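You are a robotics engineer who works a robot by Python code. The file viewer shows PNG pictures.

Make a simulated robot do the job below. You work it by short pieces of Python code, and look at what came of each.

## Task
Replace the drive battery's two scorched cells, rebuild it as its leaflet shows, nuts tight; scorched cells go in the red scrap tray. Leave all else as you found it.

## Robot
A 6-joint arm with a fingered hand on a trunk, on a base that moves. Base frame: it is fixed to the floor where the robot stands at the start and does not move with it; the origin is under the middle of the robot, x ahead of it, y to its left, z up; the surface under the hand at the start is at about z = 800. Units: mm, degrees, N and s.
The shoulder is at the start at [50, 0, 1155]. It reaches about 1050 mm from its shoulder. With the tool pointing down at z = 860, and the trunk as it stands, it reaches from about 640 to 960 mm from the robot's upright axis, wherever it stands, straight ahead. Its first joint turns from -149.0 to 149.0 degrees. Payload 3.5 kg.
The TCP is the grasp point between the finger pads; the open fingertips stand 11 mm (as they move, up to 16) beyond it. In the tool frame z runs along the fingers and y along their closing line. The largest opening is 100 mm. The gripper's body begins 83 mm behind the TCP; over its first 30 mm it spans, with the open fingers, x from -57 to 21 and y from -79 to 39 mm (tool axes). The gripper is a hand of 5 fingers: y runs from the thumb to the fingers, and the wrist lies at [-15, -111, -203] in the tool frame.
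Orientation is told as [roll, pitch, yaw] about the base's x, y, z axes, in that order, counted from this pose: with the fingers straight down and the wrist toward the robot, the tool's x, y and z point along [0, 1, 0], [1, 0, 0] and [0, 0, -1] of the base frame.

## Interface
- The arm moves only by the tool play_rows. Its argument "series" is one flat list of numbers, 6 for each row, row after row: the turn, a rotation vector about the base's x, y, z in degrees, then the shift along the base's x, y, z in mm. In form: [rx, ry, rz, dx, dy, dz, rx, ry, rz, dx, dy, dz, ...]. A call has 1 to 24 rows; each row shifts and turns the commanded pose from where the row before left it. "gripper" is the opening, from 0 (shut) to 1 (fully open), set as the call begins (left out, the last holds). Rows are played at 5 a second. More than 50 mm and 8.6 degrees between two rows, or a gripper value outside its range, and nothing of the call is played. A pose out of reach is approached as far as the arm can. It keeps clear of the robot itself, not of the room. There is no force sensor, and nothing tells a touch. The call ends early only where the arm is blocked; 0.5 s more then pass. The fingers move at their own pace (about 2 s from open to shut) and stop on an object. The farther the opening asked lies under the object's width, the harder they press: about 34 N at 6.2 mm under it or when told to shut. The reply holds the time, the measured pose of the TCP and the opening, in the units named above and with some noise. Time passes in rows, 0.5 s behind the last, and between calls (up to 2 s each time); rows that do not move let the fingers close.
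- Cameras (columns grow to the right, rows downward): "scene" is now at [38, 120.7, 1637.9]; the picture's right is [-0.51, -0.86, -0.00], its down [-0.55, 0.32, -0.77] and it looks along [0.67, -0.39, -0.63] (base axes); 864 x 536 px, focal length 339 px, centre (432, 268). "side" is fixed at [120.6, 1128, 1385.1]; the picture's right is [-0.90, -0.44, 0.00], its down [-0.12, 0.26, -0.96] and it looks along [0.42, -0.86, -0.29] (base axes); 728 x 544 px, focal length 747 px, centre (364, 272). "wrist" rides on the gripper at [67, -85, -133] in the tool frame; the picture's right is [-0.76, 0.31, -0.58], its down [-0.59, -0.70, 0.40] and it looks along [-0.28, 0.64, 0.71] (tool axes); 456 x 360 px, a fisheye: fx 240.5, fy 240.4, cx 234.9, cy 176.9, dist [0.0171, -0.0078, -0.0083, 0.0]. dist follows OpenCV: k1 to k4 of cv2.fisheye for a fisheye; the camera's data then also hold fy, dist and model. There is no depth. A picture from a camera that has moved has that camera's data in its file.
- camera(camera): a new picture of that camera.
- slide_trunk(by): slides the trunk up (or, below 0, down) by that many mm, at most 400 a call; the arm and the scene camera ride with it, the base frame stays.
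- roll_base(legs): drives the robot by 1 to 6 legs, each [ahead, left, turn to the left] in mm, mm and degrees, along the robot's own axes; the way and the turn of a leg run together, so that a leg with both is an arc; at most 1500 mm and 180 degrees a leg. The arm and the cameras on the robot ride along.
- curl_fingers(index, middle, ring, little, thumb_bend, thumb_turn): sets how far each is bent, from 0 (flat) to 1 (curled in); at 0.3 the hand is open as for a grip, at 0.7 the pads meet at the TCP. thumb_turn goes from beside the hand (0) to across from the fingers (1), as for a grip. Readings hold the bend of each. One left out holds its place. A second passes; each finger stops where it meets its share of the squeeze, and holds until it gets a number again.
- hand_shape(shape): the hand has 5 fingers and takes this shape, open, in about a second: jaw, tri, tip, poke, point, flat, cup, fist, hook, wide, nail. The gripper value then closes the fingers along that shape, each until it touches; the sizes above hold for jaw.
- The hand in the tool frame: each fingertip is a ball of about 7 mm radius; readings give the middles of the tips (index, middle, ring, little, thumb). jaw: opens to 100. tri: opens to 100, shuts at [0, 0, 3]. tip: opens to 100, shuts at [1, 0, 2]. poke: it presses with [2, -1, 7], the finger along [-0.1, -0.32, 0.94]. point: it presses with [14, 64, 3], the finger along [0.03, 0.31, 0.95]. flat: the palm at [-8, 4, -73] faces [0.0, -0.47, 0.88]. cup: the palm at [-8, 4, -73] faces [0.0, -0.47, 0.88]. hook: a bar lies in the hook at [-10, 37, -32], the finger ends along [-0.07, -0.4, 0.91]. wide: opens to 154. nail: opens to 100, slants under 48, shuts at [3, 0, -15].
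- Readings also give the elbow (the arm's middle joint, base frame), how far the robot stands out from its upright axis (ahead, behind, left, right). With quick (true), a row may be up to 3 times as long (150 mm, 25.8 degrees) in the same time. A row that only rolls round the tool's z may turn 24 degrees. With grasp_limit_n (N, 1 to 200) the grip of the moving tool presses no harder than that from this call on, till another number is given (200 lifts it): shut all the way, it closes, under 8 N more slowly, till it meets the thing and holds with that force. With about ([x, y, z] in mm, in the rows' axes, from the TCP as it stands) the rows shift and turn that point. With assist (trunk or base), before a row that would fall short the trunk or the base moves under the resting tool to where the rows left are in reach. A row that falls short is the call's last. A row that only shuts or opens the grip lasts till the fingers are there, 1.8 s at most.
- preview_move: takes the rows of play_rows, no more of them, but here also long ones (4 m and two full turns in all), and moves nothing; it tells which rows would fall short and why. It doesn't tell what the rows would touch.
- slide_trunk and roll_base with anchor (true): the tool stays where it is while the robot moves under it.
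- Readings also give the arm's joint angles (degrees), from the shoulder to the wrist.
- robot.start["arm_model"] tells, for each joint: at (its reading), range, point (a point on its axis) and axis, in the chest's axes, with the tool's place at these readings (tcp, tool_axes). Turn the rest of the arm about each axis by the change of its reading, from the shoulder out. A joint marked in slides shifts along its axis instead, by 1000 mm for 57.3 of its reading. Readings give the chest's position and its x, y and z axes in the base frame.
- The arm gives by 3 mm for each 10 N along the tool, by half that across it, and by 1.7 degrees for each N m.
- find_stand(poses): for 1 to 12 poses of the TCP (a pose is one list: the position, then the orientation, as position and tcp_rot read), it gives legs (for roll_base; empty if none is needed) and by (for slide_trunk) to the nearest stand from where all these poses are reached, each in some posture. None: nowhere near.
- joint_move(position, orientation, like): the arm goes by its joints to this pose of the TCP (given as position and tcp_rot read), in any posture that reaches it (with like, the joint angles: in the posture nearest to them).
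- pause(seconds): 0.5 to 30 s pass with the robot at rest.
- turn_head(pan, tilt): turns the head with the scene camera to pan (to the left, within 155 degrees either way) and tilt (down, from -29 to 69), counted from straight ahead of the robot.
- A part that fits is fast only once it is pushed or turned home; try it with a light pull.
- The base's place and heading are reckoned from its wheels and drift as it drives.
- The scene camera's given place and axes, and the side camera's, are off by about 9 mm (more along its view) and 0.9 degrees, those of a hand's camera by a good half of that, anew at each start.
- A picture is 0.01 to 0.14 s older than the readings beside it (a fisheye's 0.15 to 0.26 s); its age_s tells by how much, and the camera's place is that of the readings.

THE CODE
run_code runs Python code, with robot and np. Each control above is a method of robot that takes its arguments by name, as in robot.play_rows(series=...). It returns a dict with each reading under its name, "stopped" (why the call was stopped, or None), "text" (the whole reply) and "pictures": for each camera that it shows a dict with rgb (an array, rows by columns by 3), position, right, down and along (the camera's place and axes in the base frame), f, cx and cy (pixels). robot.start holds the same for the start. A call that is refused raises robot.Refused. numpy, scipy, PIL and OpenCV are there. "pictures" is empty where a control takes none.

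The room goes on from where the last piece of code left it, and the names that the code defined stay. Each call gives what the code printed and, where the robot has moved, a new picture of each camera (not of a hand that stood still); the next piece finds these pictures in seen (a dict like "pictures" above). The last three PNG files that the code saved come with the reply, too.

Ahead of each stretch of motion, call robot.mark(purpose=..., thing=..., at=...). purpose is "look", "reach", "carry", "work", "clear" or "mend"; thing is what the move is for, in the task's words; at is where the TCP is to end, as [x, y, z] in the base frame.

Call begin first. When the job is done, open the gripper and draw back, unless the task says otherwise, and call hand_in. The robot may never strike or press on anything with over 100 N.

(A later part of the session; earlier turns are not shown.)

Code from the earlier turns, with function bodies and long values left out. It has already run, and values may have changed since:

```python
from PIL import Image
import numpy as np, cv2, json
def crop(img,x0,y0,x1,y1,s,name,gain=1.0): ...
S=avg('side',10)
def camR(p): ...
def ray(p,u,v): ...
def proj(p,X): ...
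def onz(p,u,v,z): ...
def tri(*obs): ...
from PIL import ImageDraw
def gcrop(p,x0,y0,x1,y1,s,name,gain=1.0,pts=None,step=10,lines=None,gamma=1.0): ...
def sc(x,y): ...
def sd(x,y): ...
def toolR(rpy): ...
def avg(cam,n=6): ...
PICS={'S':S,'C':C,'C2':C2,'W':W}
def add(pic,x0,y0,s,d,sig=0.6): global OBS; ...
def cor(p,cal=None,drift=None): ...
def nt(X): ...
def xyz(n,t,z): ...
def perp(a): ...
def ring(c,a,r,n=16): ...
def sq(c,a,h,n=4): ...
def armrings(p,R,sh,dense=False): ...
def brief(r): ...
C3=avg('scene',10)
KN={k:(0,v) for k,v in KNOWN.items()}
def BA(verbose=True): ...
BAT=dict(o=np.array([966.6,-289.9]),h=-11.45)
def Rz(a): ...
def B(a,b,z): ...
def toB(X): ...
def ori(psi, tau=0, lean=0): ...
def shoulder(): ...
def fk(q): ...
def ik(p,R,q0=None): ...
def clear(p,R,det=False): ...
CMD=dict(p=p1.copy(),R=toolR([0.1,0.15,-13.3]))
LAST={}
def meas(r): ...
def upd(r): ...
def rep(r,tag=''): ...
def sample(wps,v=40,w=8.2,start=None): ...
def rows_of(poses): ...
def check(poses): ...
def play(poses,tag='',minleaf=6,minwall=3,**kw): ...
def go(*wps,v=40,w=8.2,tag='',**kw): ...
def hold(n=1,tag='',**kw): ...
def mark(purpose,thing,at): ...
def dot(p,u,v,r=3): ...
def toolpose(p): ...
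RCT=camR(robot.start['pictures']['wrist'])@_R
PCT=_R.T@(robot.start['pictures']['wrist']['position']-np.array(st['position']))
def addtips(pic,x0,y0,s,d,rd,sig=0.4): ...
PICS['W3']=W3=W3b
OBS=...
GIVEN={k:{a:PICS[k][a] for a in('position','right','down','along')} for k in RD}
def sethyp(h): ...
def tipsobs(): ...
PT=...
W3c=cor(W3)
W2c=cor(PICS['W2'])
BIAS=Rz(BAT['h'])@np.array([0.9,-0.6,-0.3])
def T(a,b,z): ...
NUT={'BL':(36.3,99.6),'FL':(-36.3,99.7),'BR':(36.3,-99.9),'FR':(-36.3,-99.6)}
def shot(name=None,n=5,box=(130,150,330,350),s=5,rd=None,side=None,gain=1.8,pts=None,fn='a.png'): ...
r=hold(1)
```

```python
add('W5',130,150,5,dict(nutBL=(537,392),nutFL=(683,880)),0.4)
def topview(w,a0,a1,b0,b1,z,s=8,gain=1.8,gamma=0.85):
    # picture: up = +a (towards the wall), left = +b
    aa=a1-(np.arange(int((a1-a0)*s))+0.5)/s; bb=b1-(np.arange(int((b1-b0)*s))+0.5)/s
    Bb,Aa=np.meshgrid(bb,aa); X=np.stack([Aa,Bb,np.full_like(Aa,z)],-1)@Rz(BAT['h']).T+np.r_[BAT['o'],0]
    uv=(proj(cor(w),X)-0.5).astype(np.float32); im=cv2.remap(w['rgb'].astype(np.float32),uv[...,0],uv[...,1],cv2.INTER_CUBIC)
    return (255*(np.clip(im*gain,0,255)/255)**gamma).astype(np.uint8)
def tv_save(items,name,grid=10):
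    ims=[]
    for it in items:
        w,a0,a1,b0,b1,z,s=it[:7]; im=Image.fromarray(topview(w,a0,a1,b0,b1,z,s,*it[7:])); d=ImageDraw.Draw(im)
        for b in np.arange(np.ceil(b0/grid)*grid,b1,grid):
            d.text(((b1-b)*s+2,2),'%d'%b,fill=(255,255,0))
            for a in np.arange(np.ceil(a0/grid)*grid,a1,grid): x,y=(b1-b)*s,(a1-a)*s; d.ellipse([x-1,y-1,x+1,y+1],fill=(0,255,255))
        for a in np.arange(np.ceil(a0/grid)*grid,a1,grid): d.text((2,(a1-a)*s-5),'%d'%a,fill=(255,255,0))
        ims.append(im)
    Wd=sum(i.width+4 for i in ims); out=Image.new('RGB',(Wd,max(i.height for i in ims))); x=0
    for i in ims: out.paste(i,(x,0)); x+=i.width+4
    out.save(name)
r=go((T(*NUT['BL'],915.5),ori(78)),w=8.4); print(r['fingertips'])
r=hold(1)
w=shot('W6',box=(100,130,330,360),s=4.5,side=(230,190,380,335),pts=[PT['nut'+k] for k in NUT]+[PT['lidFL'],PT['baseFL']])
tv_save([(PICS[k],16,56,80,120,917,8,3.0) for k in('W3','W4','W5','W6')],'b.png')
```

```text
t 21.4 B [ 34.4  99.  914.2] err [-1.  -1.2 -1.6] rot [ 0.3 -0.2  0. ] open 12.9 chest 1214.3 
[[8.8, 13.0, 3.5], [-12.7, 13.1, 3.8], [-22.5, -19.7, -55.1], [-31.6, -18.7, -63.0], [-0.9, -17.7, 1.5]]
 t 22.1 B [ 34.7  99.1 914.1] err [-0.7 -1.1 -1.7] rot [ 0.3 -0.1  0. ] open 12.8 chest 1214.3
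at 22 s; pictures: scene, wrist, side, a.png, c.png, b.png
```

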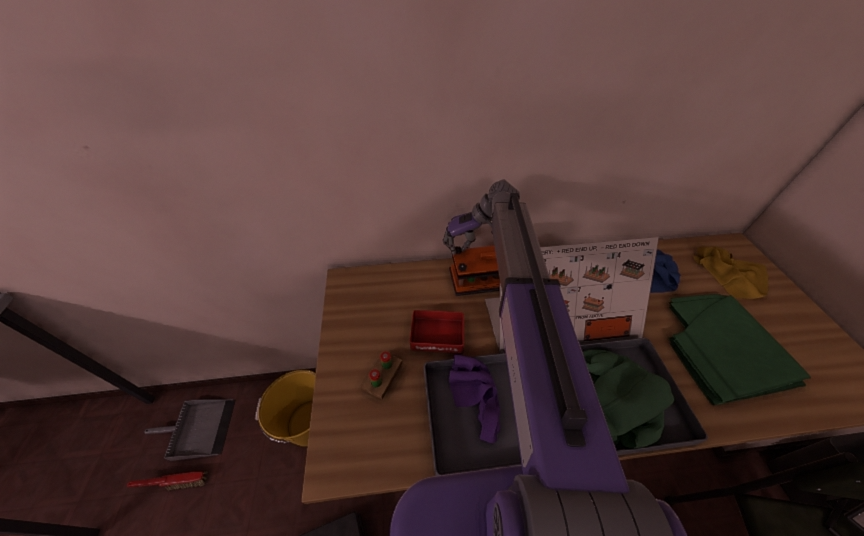

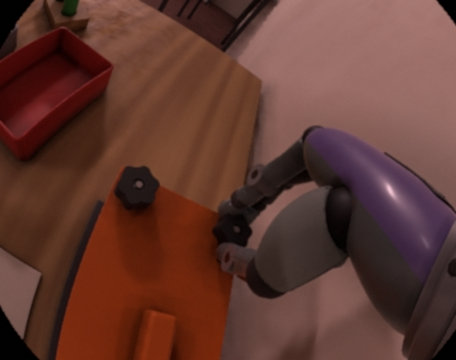

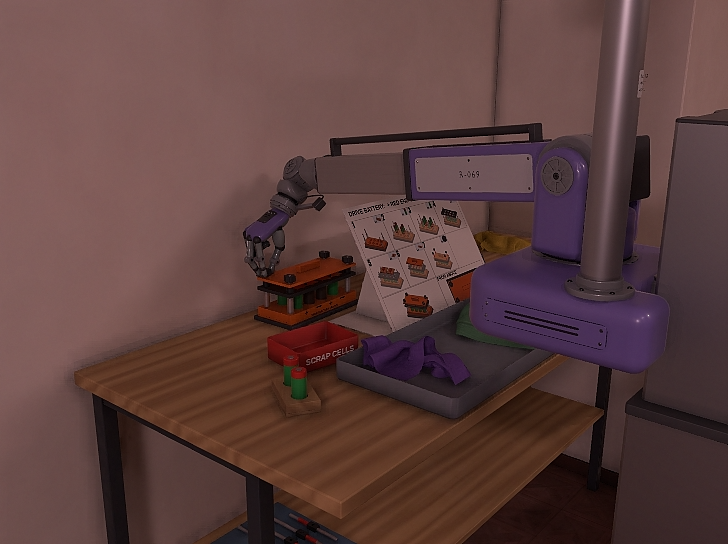

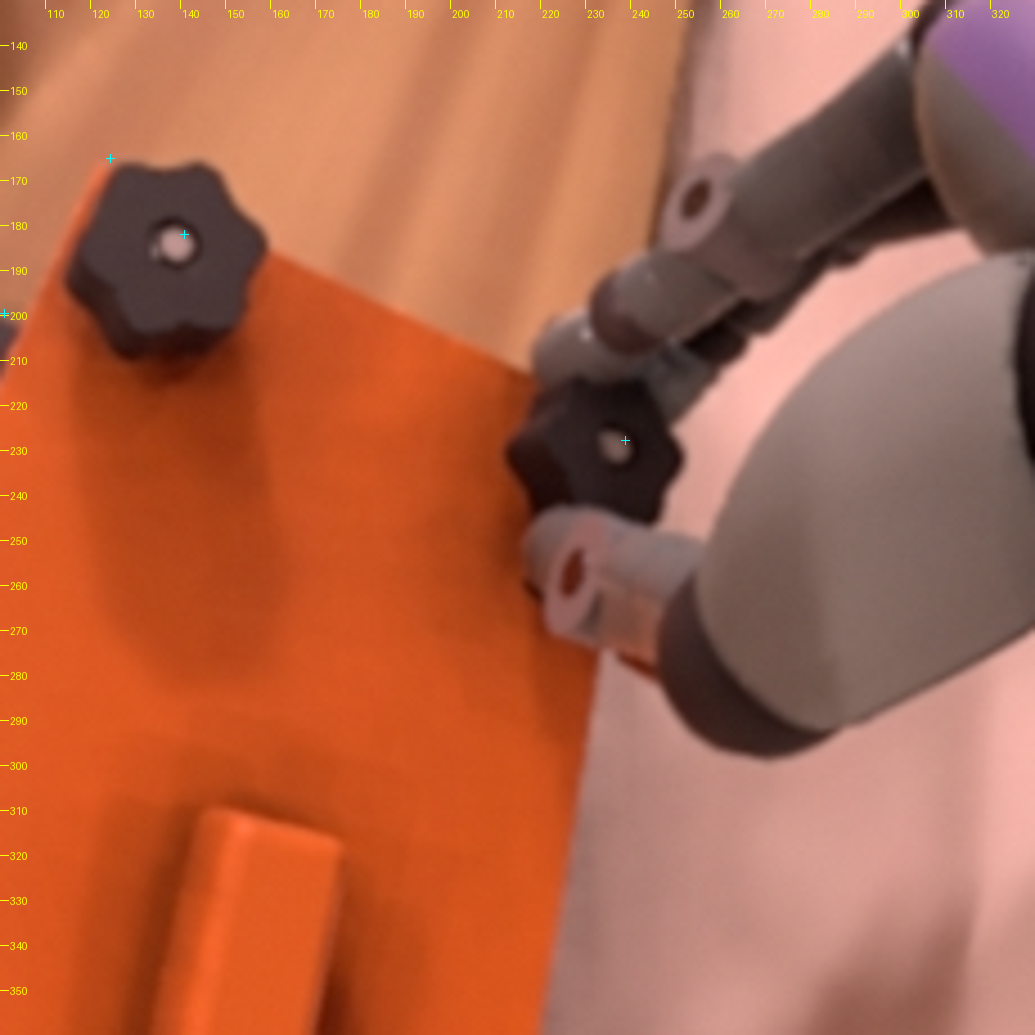

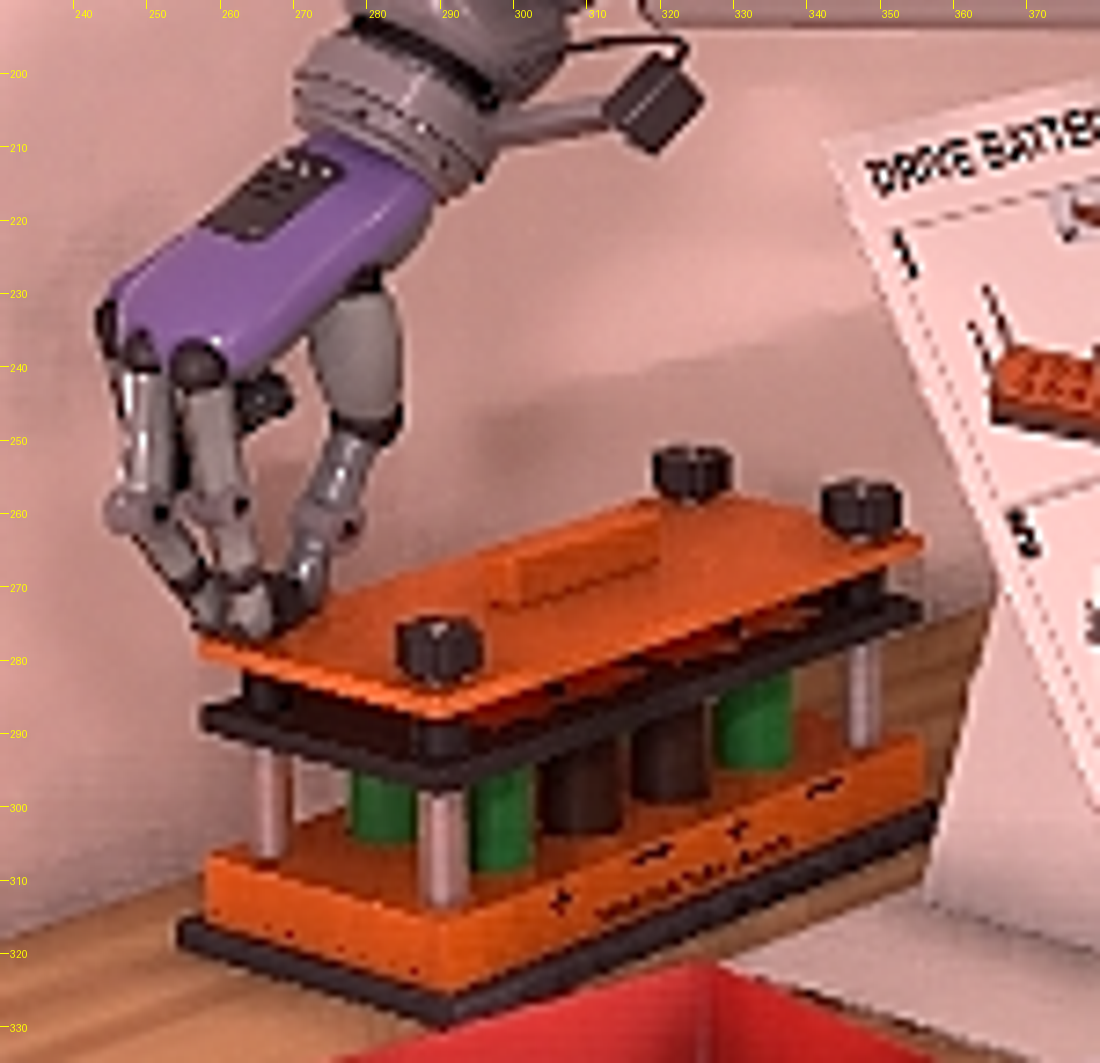

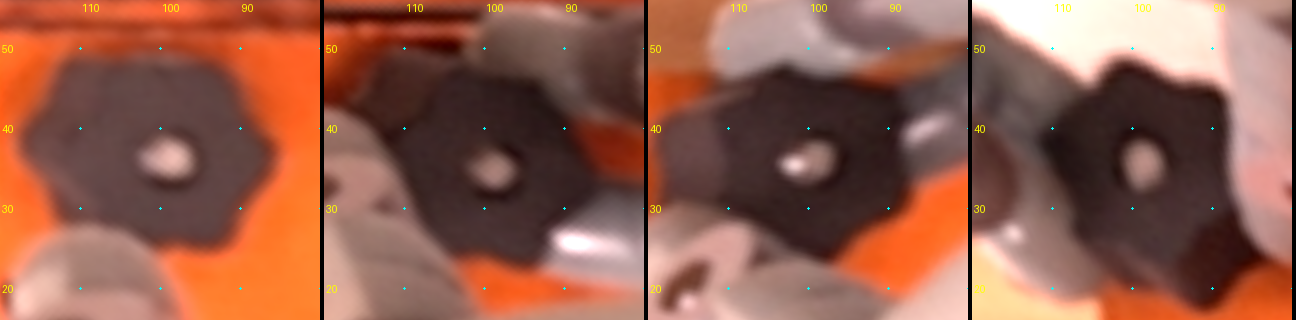

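```python
add('W6',100,130,4.5,dict(nutBL=(616,445),nutFL=(176,244)),0.4)
add('W6',100,130,4.5,dict(hBL=(343,843),hFL=(233,812)),1.0)
PT=BA()
for k in ['nutBL','nutFL','nutBR','nutFR','lidFL','baseFL','hBL','hFL','hBR','hFR','leafTL','leafTR','foot','tabBL']: print(k,toB(PT[k]))
def resid(pics):
    for o in OBS:
        if o[0] in pics and (o[1] in PT or o[1] in KN): print(o[0],o[1],(proj(cor(PICS[o[0]]),PT.get(o[1],KN.get(o[1],(0,0))[1]))-o[2:4]),end='; ')
    print()
resid(('W2','W3','W4','W5','W6'))
def spin(psi0,psi1,w,p=None,z1=None,tau=0):
    # poses for a turn about the vertical through the TCP, in equal steps with soft ends
    p=CMD['p'] if p is None else p; n=int(np.ceil(abs(psi1-psi0)/w))+1; inc=np.ones(n); inc[0]=inc[-1]=0.5; s=np.cumsum(inc)/inc.sum()
    dz=0 if z1 is None else z1
    return [(p+[0,0,dz*x],ori(psi0+(psi1-psi0)*x,tau)) for x in s]
here=lambda:[(CMD['p'].copy(),CMD['R'].copy())]
mark('work','back left nut',B(*NUT['BL'],915))
r=play(here()+spin(78,-72,15)+[(CMD['p'].copy(),ori(-72))],gripper=0.38)
w=shot('W7',pts=[PT['nut'+k] for k in NUT])
tv_save([(PICS[k],16,56,80,120,917,8,3.0) for k in('W3','W4','W7')],'b.png')
```

```text
rms 0.7792662463913874 [('C', 'trayFR', array([-0.8, -3. ])), ('C', 'tabFL', array([0.8, 3.6])), ('C2', 'trayFL', array([0.9, 2.1])), ('W1', 'g11', array([-0.6, -3.4])), ('W1', 'hFR', array([ 0.4, -2. ])), ('W3', 'nutBL', array([-0.8,  2.8])), ('W3', 'W3f4', array([-0.6,  3.2])), ('W4', 'nutFL', array([-2.4, -1.8])), ('W5', 'nutBL', array([2.2, 0.4]))]
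{'side': array([ 0.04,  0.23,  0.49, -3.7 , -3.32, -8.08]), 'scene': array([ 0.68,  0.03, -0.37,  0.47,  1.22,  5.75]), 'wrist': array([-0.53,  0.03,  0.24,  1.2 , -2.16,  3.23])} {0: array([-0.16,  0.01, -0.1 ])}
nutBL [ 35.8  99.  917.6]
nutFL [-36.2  99.1 917.4]
nutBR [  36.4 -101.1  916.4]
nutFR [-36.2 -99.7 916.5]
lidFL [-49.7 113.9 900.9]
baseFL [-57.8 118.7 809.2]
hBL [  7.3  34.  915.7]
hFL [ -8.5  34.4 917.6]
hBR [  7.4 -35.2 918. ]
hFR [ -8.5 -34.5 917.1]
leafTL [-126.    29.7 1065.5]
leafTR [-138.9 -390.5 1064.4]
foot [-84.9  28.9 802.4]
tabBL [123.4 529.9 799.5]
W2 nutBL [-0.2  0.3]; W2 nutFL [-0.1  0.4]; W2 nutBR [-0.  0.]; W2 nutFR [0. 0.]; W2 foot [0.  0.2]; W2 lidFL [-0.2  0.3]; W2 baseFL [ 0.3 -0.1]; W2 hBL [0.4 0.2]; W2 hFL [ 0.6 -0.5]; W2 hBR [-0.   0.1]; W2 hFR [-0.  0.]; W3 nutBL [-0.2  0.8]; W3 nutFL [-0.5 -0.2]; W3 lidFL [ 0.1 -0.9]; W3 baseFL [-0.1  0.6]; W3 W3f0 [ 0.1 -1.6]; W3 W3f1 [-0.6 -1.8]; W3 W3f4 [-0.6  3.2]; W4 nutBL [-0.5 -0.6]; W4 nutFL [-0.9 -0.7]; W5 nutBL [0.9 0.2]; W5 nutFL [0.5 0.2]; W6 nutBL [0.6 0.3]; W6 nutFL [-0.1 -0.4]; W6 hBL [ 0.8 -1.1]; W6 hFL [-0.5 -1.7]; 
 t 26.4 B [ 34.2 100.8 913.9] err [-1.2  0.6 -1.9] rot [-0.3  0.1  0.2] open 39.2 chest 1216.1
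at 26 s; pictures: scene, wrist, side, a.png, b.png
```

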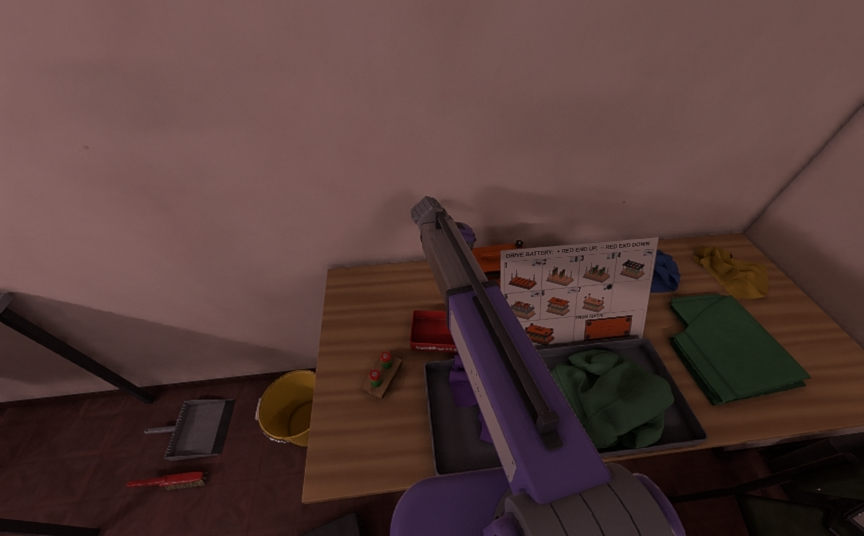

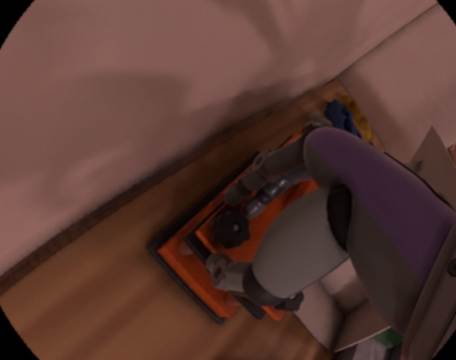

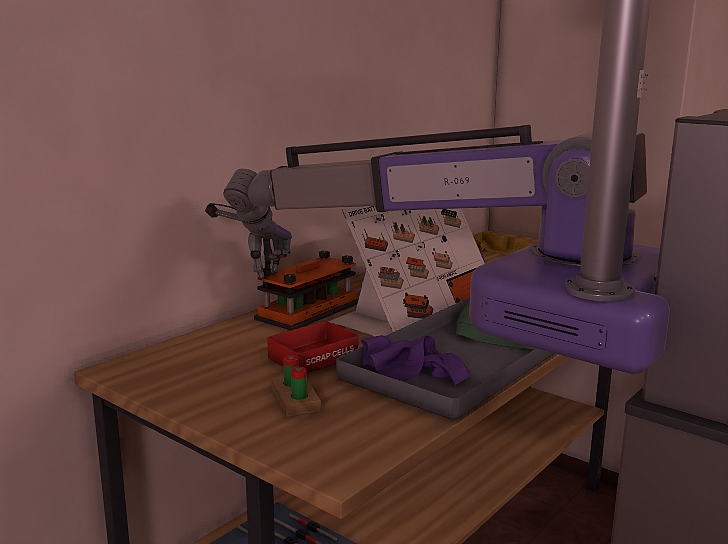

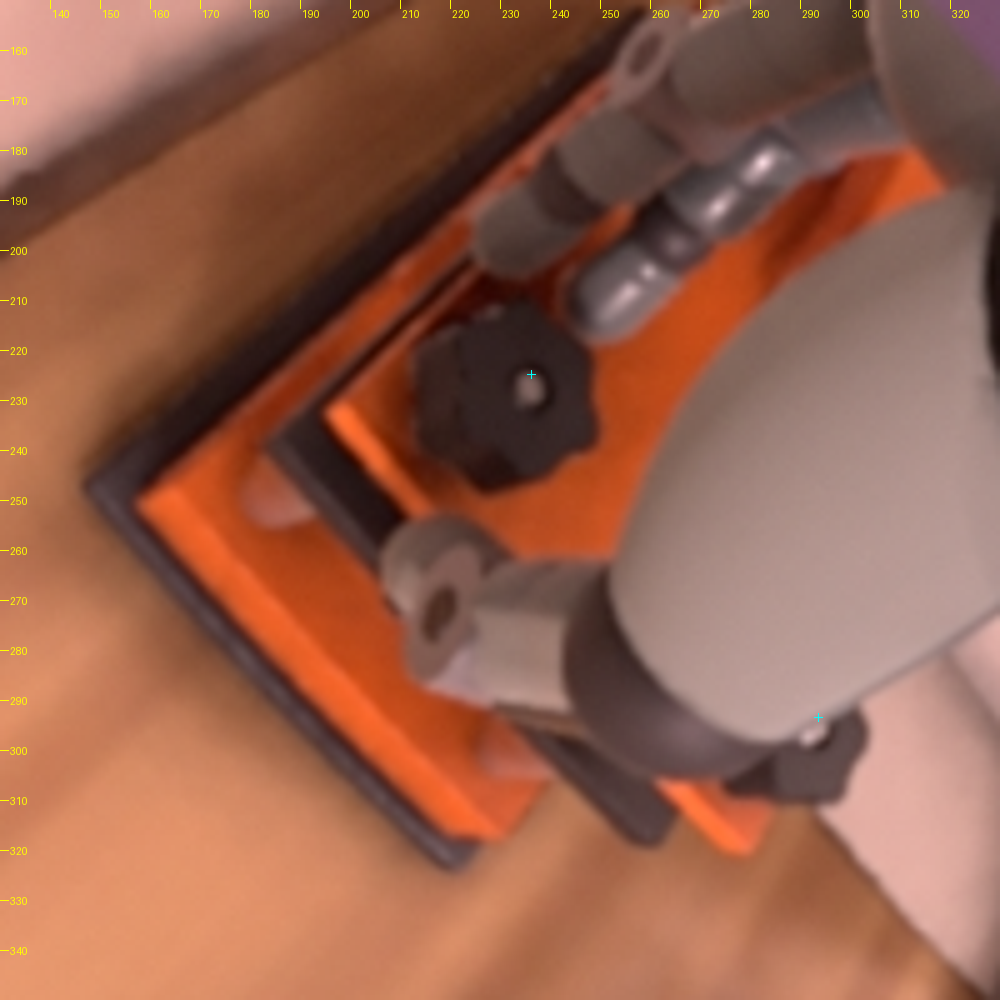

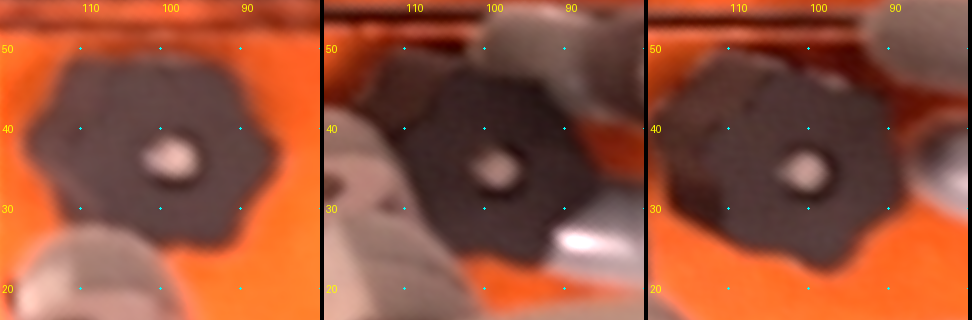

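```python
def given(w): q=dict(w); q.update(w['given']); return q
PICS['W3']['given']=GIVEN['W3'];PICS['W2']['given']=GIVEN['W2']
add('W7',130,150,5,dict(nutBL=(531,390)),0.4)
for o in OBS:
    if o[1] in('nutBL','nutFL') and o[0] in('W2','W3','W4','W5','W6','W7'):
        w=PICS[o[0]]; print(o[0],o[1],'H2',toB(onz(cor(w),o[2],o[3],917.5)),'H1',toB(onz(cor(given(w)),o[2],o[3],917.5)))
OBS=[o for o in OBS if o[0]!='W7']
r=play(here()+spin(-72,78,14,z1=0.5),gripper=0.05); print(r['fingertips'])
r=play([(CMD['p']+[0,0,2.0],CMD['R'])]*2)
w=shot('W8',box=(100,130,330,360),s=4.5,side=(230,190,380,335),pts=[PT['nut'+k] for k in NUT])
tv_save([(PICS[k],16,56,80,120,917,8,3.0) for k in('W6','W8')],'b.png')
```

```text
W2 nutBL H2 [ 36.2  98.8 917.5] H1 [ 33.7  99.3 917.5]
W2 nutFL H2 [-35.9  99.  917.5] H1 [-38.8  99.8 917.5]
W3 nutBL H2 [ 36.2  98.3 917.5] H1 [ 35.2  99.7 917.5]
W3 nutFL H2 [-36.7  98.9 917.5] H1 [-36.9 100.7 917.5]
W4 nutBL H2 [ 35.2  98.9 917.5] H1 [ 34.   97.9 917.5]
W4 nutFL H2 [-37.4  99.  917.5] H1 [-39.3  98.4 917.5]
W5 nutBL H2 [ 36.1  99.6 917.5] H1 [ 35.1  98.9 917.5]
W5 nutFL H2 [-35.9  99.6 917.5] H1 [-36.6  99.1 917.5]
W6 nutBL H2 [ 35.3  99.  917.5] H1 [ 36.   98.8 917.5]
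W6 nutFL H2 [-36.1  98.8 917.5] H1 [-35.9  98.8 917.5]
W7 nutBL H2 [ 34.5 100.7 917.5] H1 [ 34.9 100.  917.5]
 t 30.1 B [ 35.6  98.1 915.2] err [ 0.2 -2.1 -1.1] rot [ 0.5 -0.3  0.1] open 13.6 chest 1215.6 
[[8.5, 15.3, 3.7], [-9.7, 13.7, 2.6], [-22.7, -18.8, -55.0], [-32.5, -17.9, -63.4], [-0.9, -16.5, 1.7]]
 t 30.5 B [ 35.8  98.3 915.5] err [ 0.4 -1.9 -2.8] rot [ 0.5 -0.3  0.1] open 13.5 chest 1215.5
at 31 s; pictures: scene, wrist, side, a.png, c.png, b.png
```

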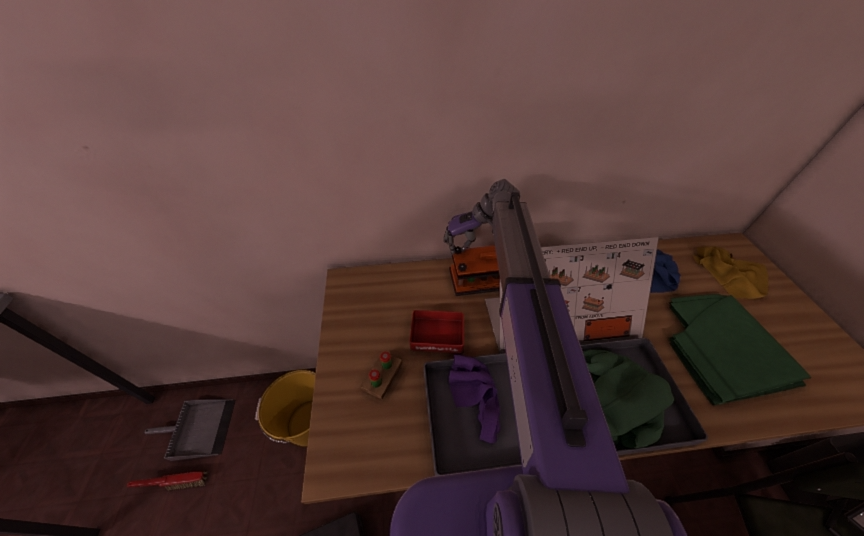

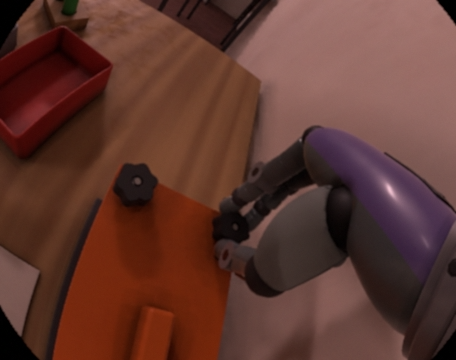

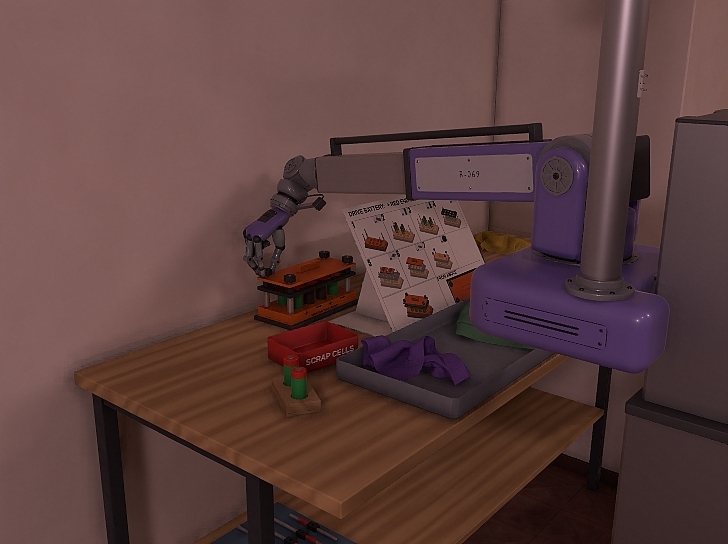

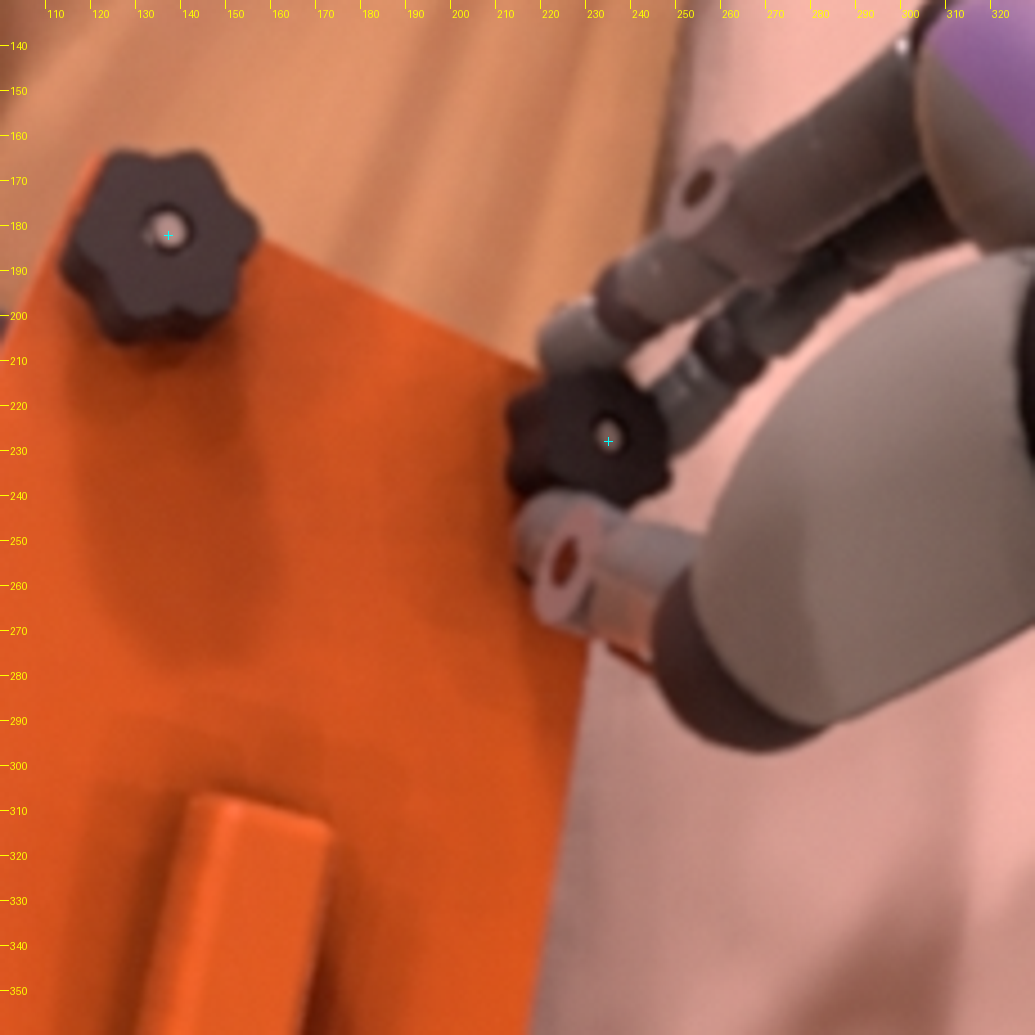

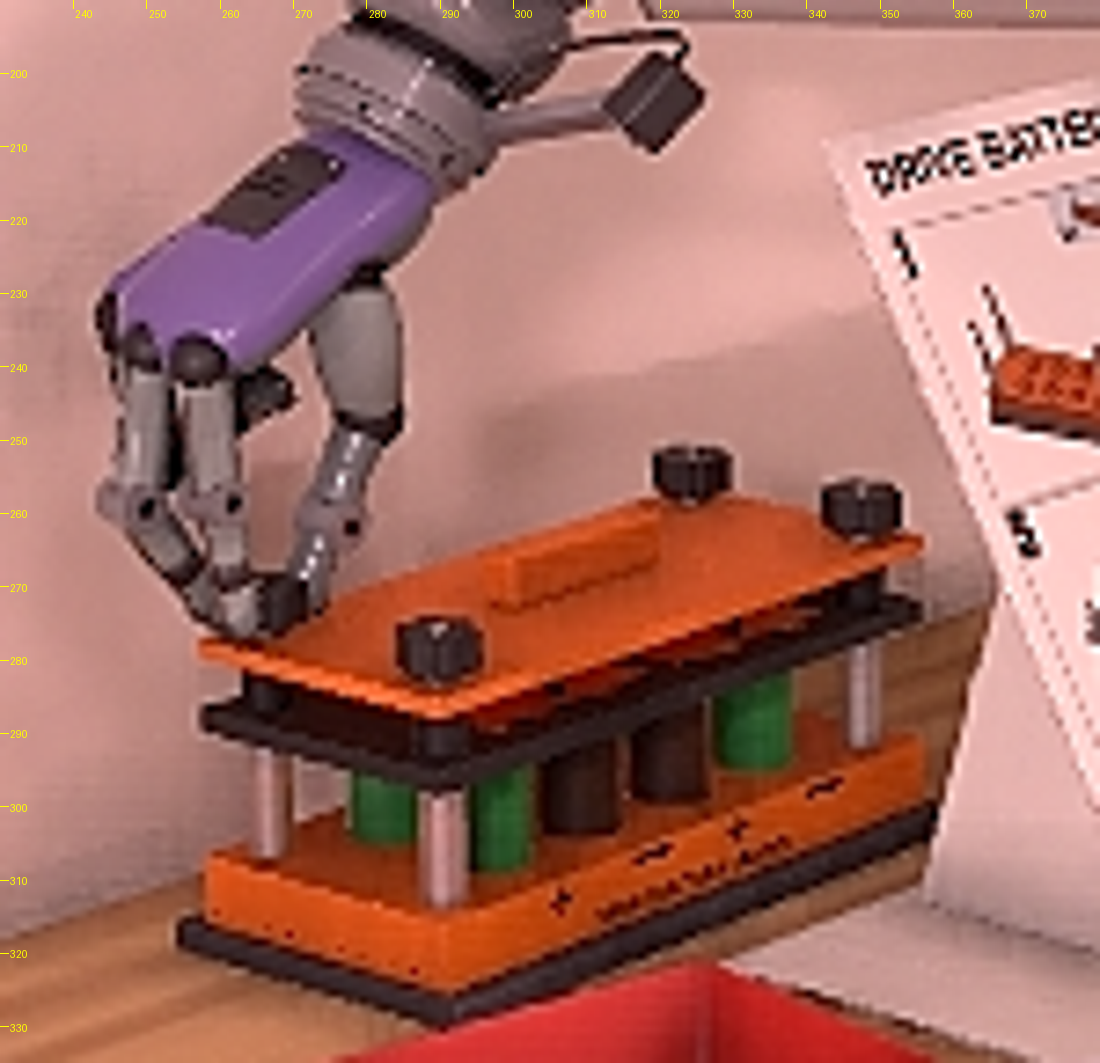

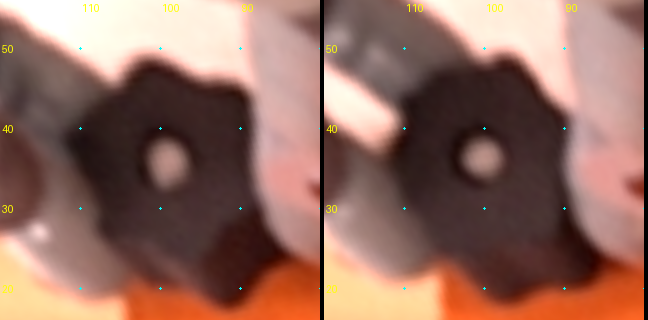

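```python
NUT={'BL':(36.0,99.2),'FL':(-36.3,99.2),'BR':(36.3,-100.6),'FR':(-36.2,-100.3)}
BIAS=Rz(BAT['h'])@np.array([0.1,-0.6,-1.2])
def curpsi():
    y=Rz(-BAT['h'])@CMD['R']@[0,1,0]; return np.degrees(np.arctan2(y[1],y[0]))
def back(nut,psi,z,w=18,op=0.36):
    p=T(*NUT[nut],z); return play(here()+[(p,CMD['R'].copy())]*0+spin(curpsi(),psi,w,p=p),gripper=op,quick=True,tag='back')
def turn(nut,psi,dz,w=14,tag='turn'):
    return play(here()+spin(curpsi(),psi,w,z1=dz),gripper=0.05,quick=True,tag=tag)
back('BL',-72,915.5); turn('BL',78,3.5); hold(1)
w=shot('W9',box=(180,180,290,280),s=8,side=(230,230,320,300),gain=2.5)
tv_save([(PICS[k],16,56,80,120,917,8,3.0) for k in('W6','W8','W9')],'b.png')
```

```text
back t 34.4 B [ 36.   99.3 914.5] err [ 0.1 -0.5 -2.2] rot [-0.3 -0.2  0. ] open 37.4 chest 1214.9 
turn t 38.3 B [ 34.6  98.3 916.1] err [-1.3 -1.5 -4.1] rot [ 0.3 -0.2  0.1] open 9.9 chest 1214.1 
 t 38.9 B [ 36.3  99.8 915.8] err [ 0.4  0.  -4.4] rot [ 0.3 -0.1  0. ] open 13.0 chest 1214.1
at 39 s; pictures: scene, wrist, side, a.png, c.png, b.png
```

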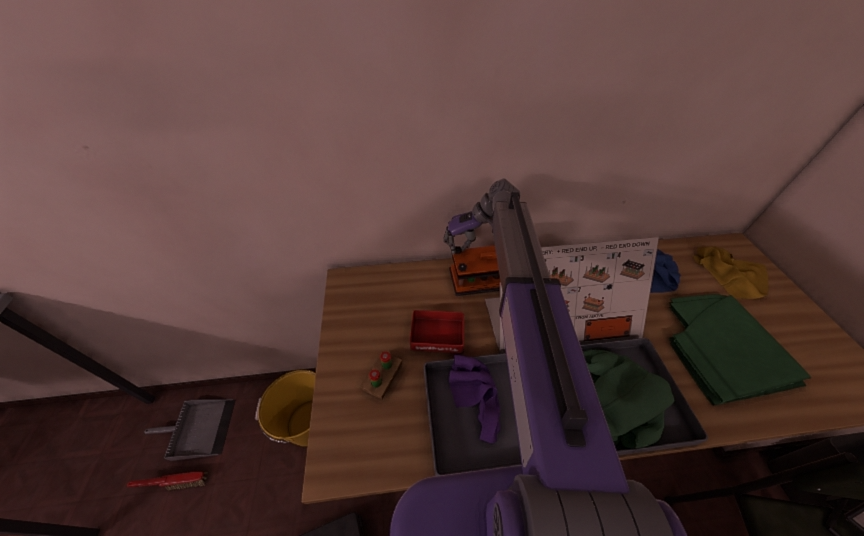

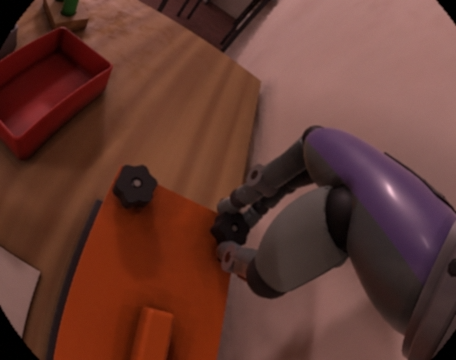

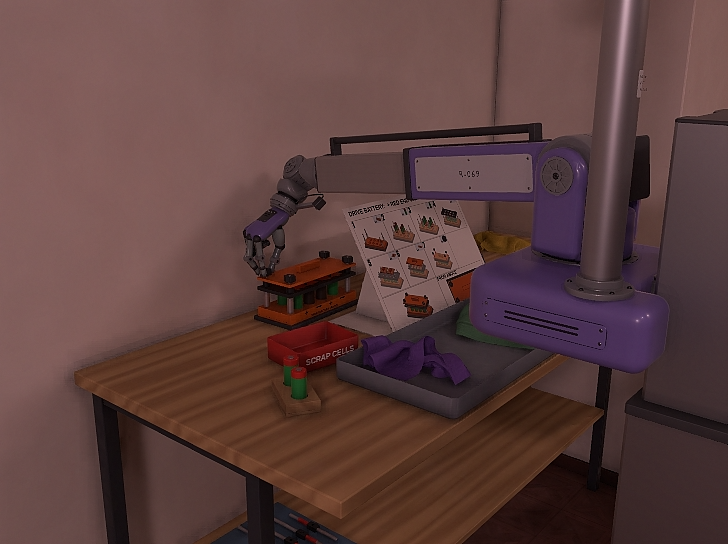

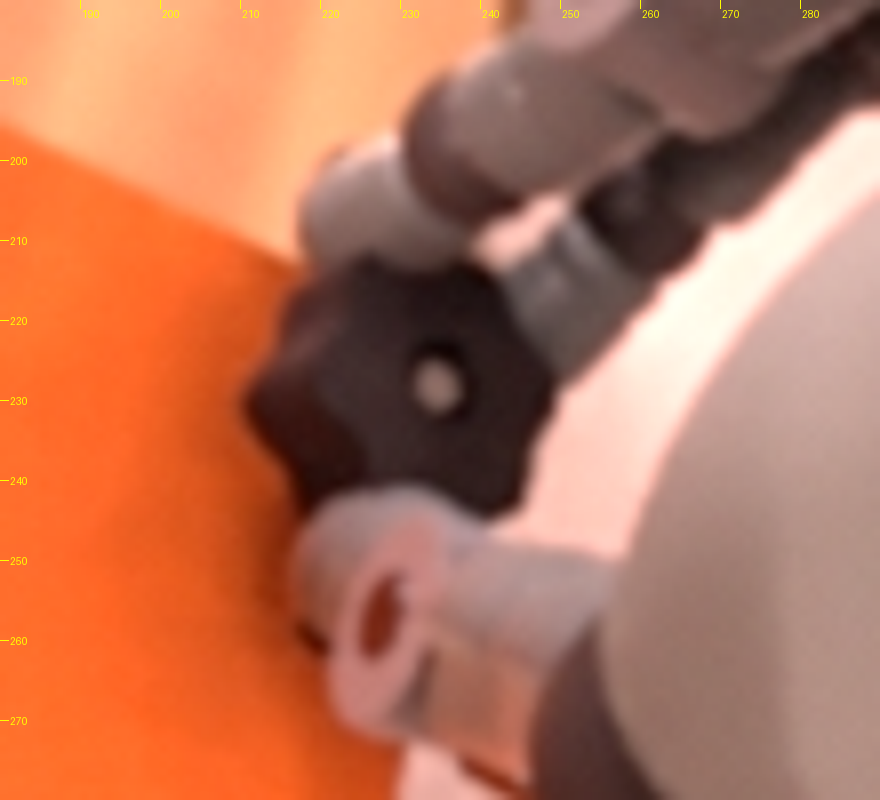

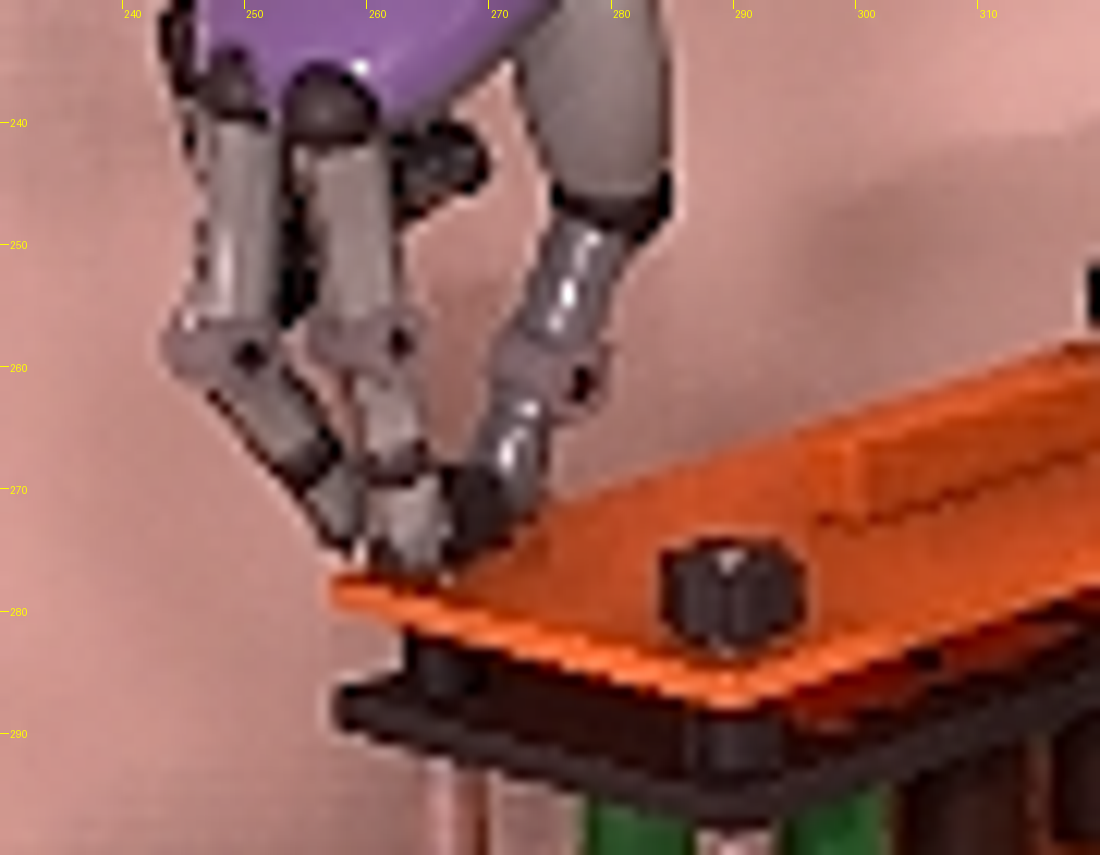

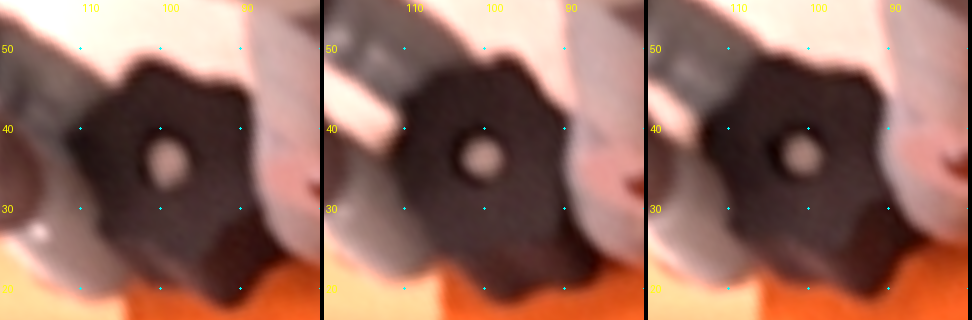

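```python
def zerr(r): return r['position'][2]-CMD['p'][2]
tot=430; ws=[]
for i in range(3):
    z=916+0.42*i
    back('BL',-72,z); r=turn('BL',78,3.5); tot+=150
    ws.append(shot(box=None))
    if zerr(r)>-2.7: break
print(tot)
w=shot('W10',box=(180,180,290,280),s=8,side=(230,230,320,300),gain=2.5)
tv_save([(x,16,56,80,120,917,8,3.0) for x in [PICS['W9']]+ws],'b.png')
```

```text
back t 42.6 B [ 36.   99.4 915.3] err [ 0.1 -0.4 -1.9] rot [-0.2  0.   0.3] open 34.2 chest 1215.3 
turn t 46.3 B [ 37.5  98.5 917.4] err [ 1.6 -1.3 -3.3] rot [ 0.3 -0.6  0.3] open 11.4 chest 1215.3 
back t 49.9 B [ 36.4  99.3 915.2] err [ 0.5 -0.5 -2.4] rot [-0.1 -0.  -0.1] open 36.3 chest 1215.2 
turn t 53.6 B [ 39.  102.2 919.4] err [ 3.1  2.4 -1.7] rot [ 0.2 -0.8  0.4] open 0.3 chest 1213.8 
730
at 54 s; pictures: scene, wrist, side, a.png, c.png, b.png
```

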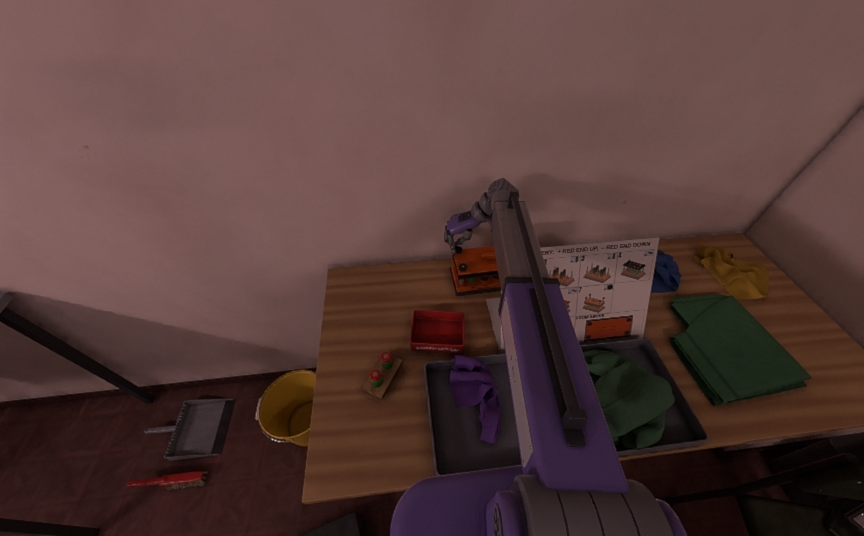

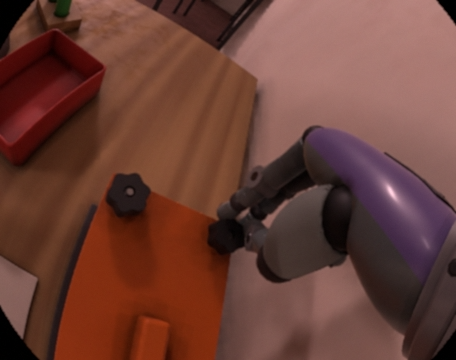

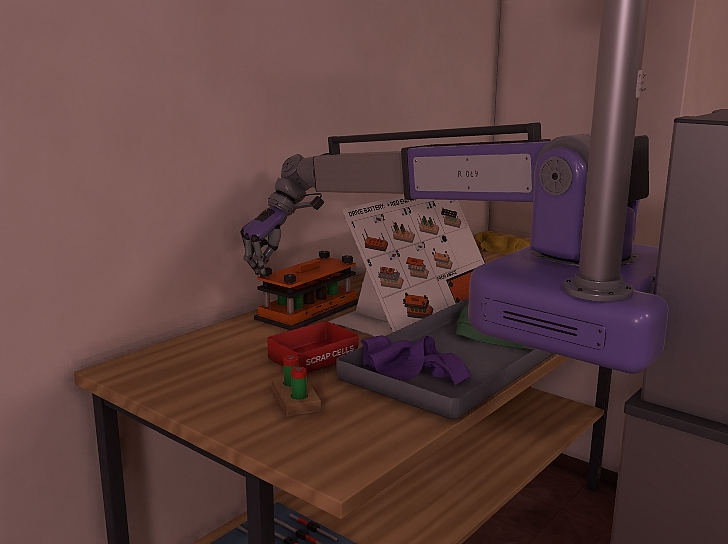

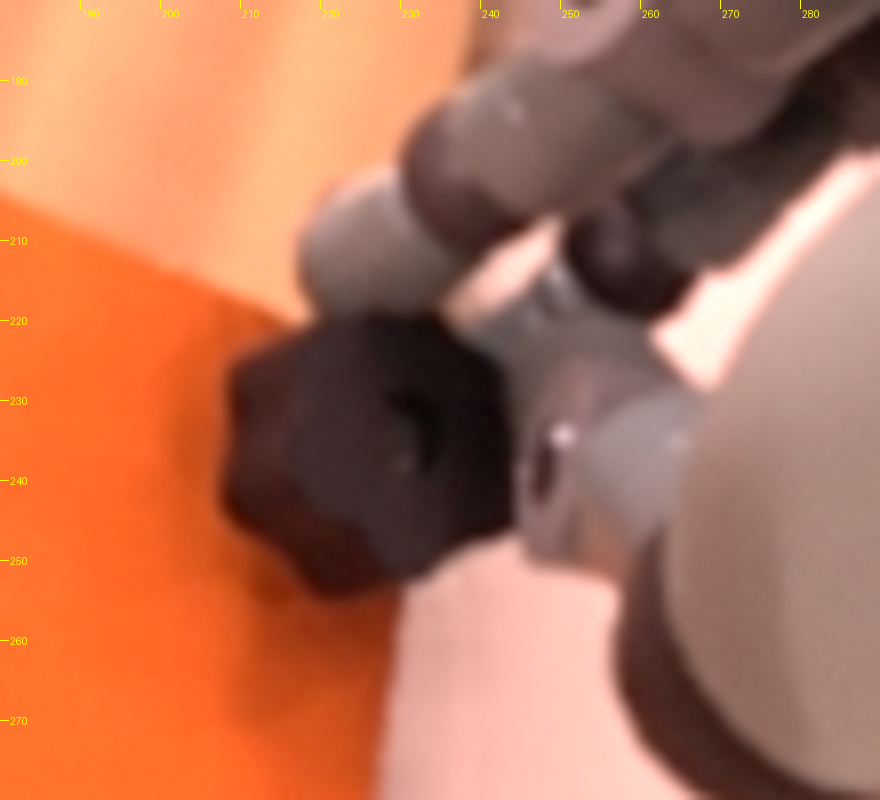

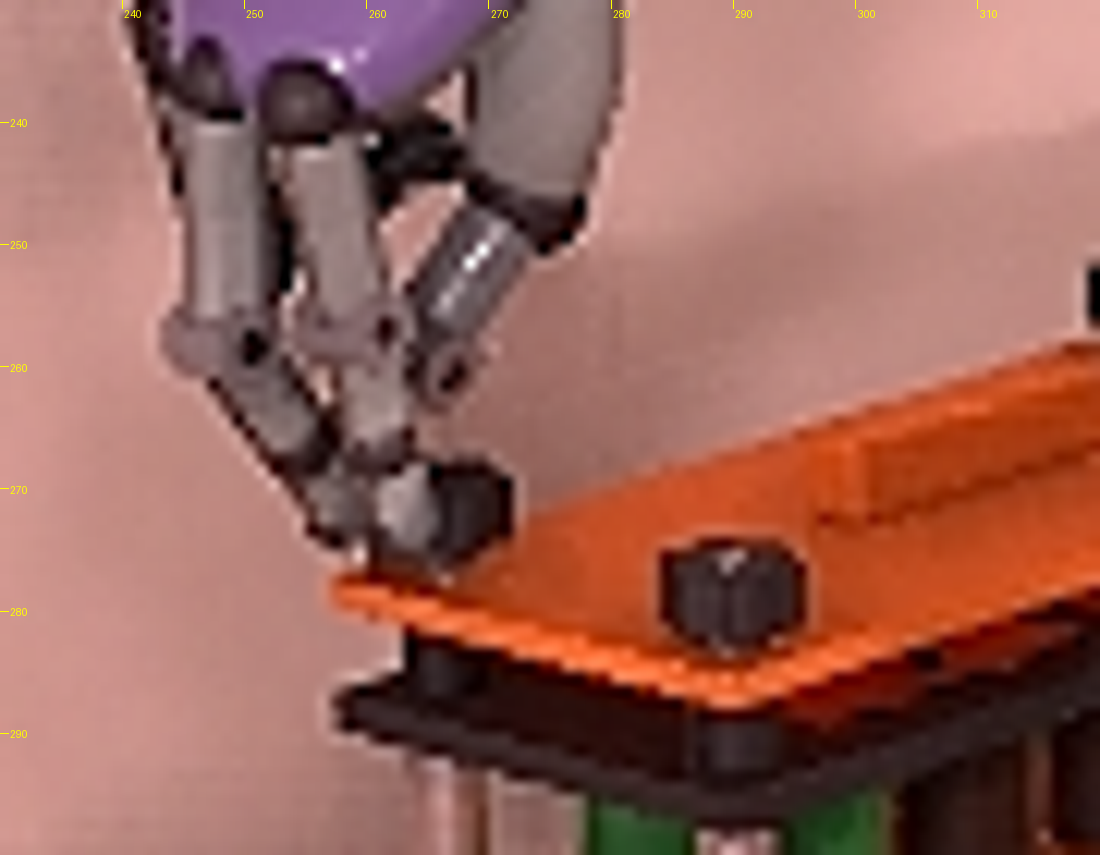

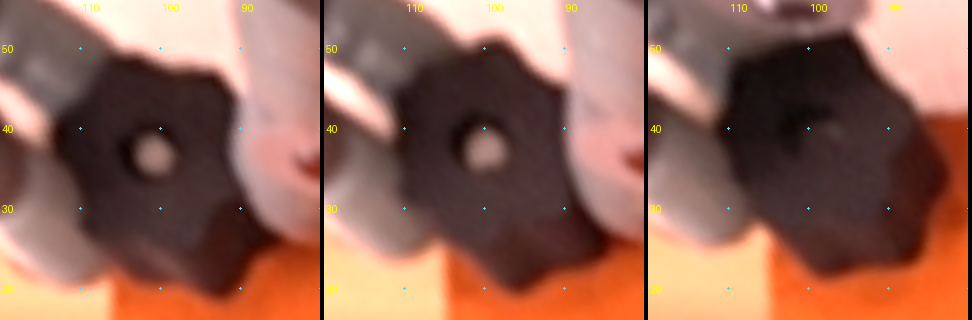

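```python
print(LAST['text'])
mark('mend','back left nut',B(*NUT['BL'],918))
r=hold(1,gripper=0.38)
r=play([(T(*NUT['BL'],917.5),CMD['R'])]*2); print(r['text'])
w=shot('W11',box=(100,130,330,360),s=4.5,side=(230,230,380,335),gain=2.2,pts=[PT['nut'+k] for k in NUT])
tv_save([(w,16,56,80,120,917,8,3.0),(w,-56,-16,80,120,917,8,3.0)],'b.png')
```

```text
time_s: 53.6
position: [1023.9, -197.0, 919.4]
tcp_rot: [-0.7, -0.4, 67.3]
opening: 0.3
shape: tri
bend: [0.67, 0.67, 1.0, 1.0, 0.76, 1.0]
fingertips: [[9.8, 11.5, 3.1], [-6.7, 10.2, 5.2], [-22.9, -19.8, -55.5], [-31.9, -17.5, -64.1], [-10.9, 6.4, -5.0]]
joint angles: [8.6, 82.8, 0.0, 14.8, 37.8, -83.2, -94.2]
elbow: [899.5, -267.8, 1135.5]
joints allow a turn about the tool's z of: [220.0, -40.0]
trunk travel left (down, up): [-710.0, 0.0]
robot x, y, heading: [261.8, -20.9, -12.7]
stands out: [847.0, 339.0, 310.0, 310.0]
chest position: [263.8, -19.6, 1213.8]
chest axes: [[0.9733, -0.2297, -0.0023], [0.2297, 0.9733, -0.0015], [0.0026, 0.001, 1.0]]
head pan, tilt: [-6.0, 48.0]
 t 55.1 B [ 36.7  99.2 918.3] err [ 0.8 -0.6 -2.8] rot [-0.  -0.2  0. ] open 40.2 chest 1215.0 
 t 55.9 B [ 35.3 100.4 917.2] err [-0.6  0.6 -1.5] rot [-0.  -0.2  0. ] open 39.5 chest 1215.0 
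time_s: 55.9
position: [1019.9, -198.0, 917.2]
tcp_rot: [-0.2, 0.0, 66.9]
opening: 39.5
shape: tri
bend: [0.54, 0.55, 0.94, 0.96, 0.54, 1.0]
fingertips: [[8.6, 25.4, 4.2], [-8.5, 26.4, 4.6], [-23.5, -17.6, -41.0], [-32.7, -16.4, -48.7], [0.2, -27.1, 3.2]]
joint angles: [8.7, 82.6, 0.0, 14.8, 37.4, -83.3, -93.8]
elbow: [894.7, -272.3, 1133.7]
joints allow a turn about the tool's z of: [220.0, -40.0]
trunk travel left (down, up): [-710.0, 0.0]
robot x, y, heading: [261.8, -21.0, -12.7]
stands out: [844.0, 339.0, 310.0, 310.0]
chest position: [263.0, -20.3, 1215.0]
chest axes: [[0.9732, -0.2302, -0.0011], [0.2302, 0.9732, -0.0005], [0.0012, 0.0002, 1.0]]
head pan, tilt: [-6.0, 48.0]
at 56 s; pictures: scene, wrist, side, a.png, c.png, b.png
```

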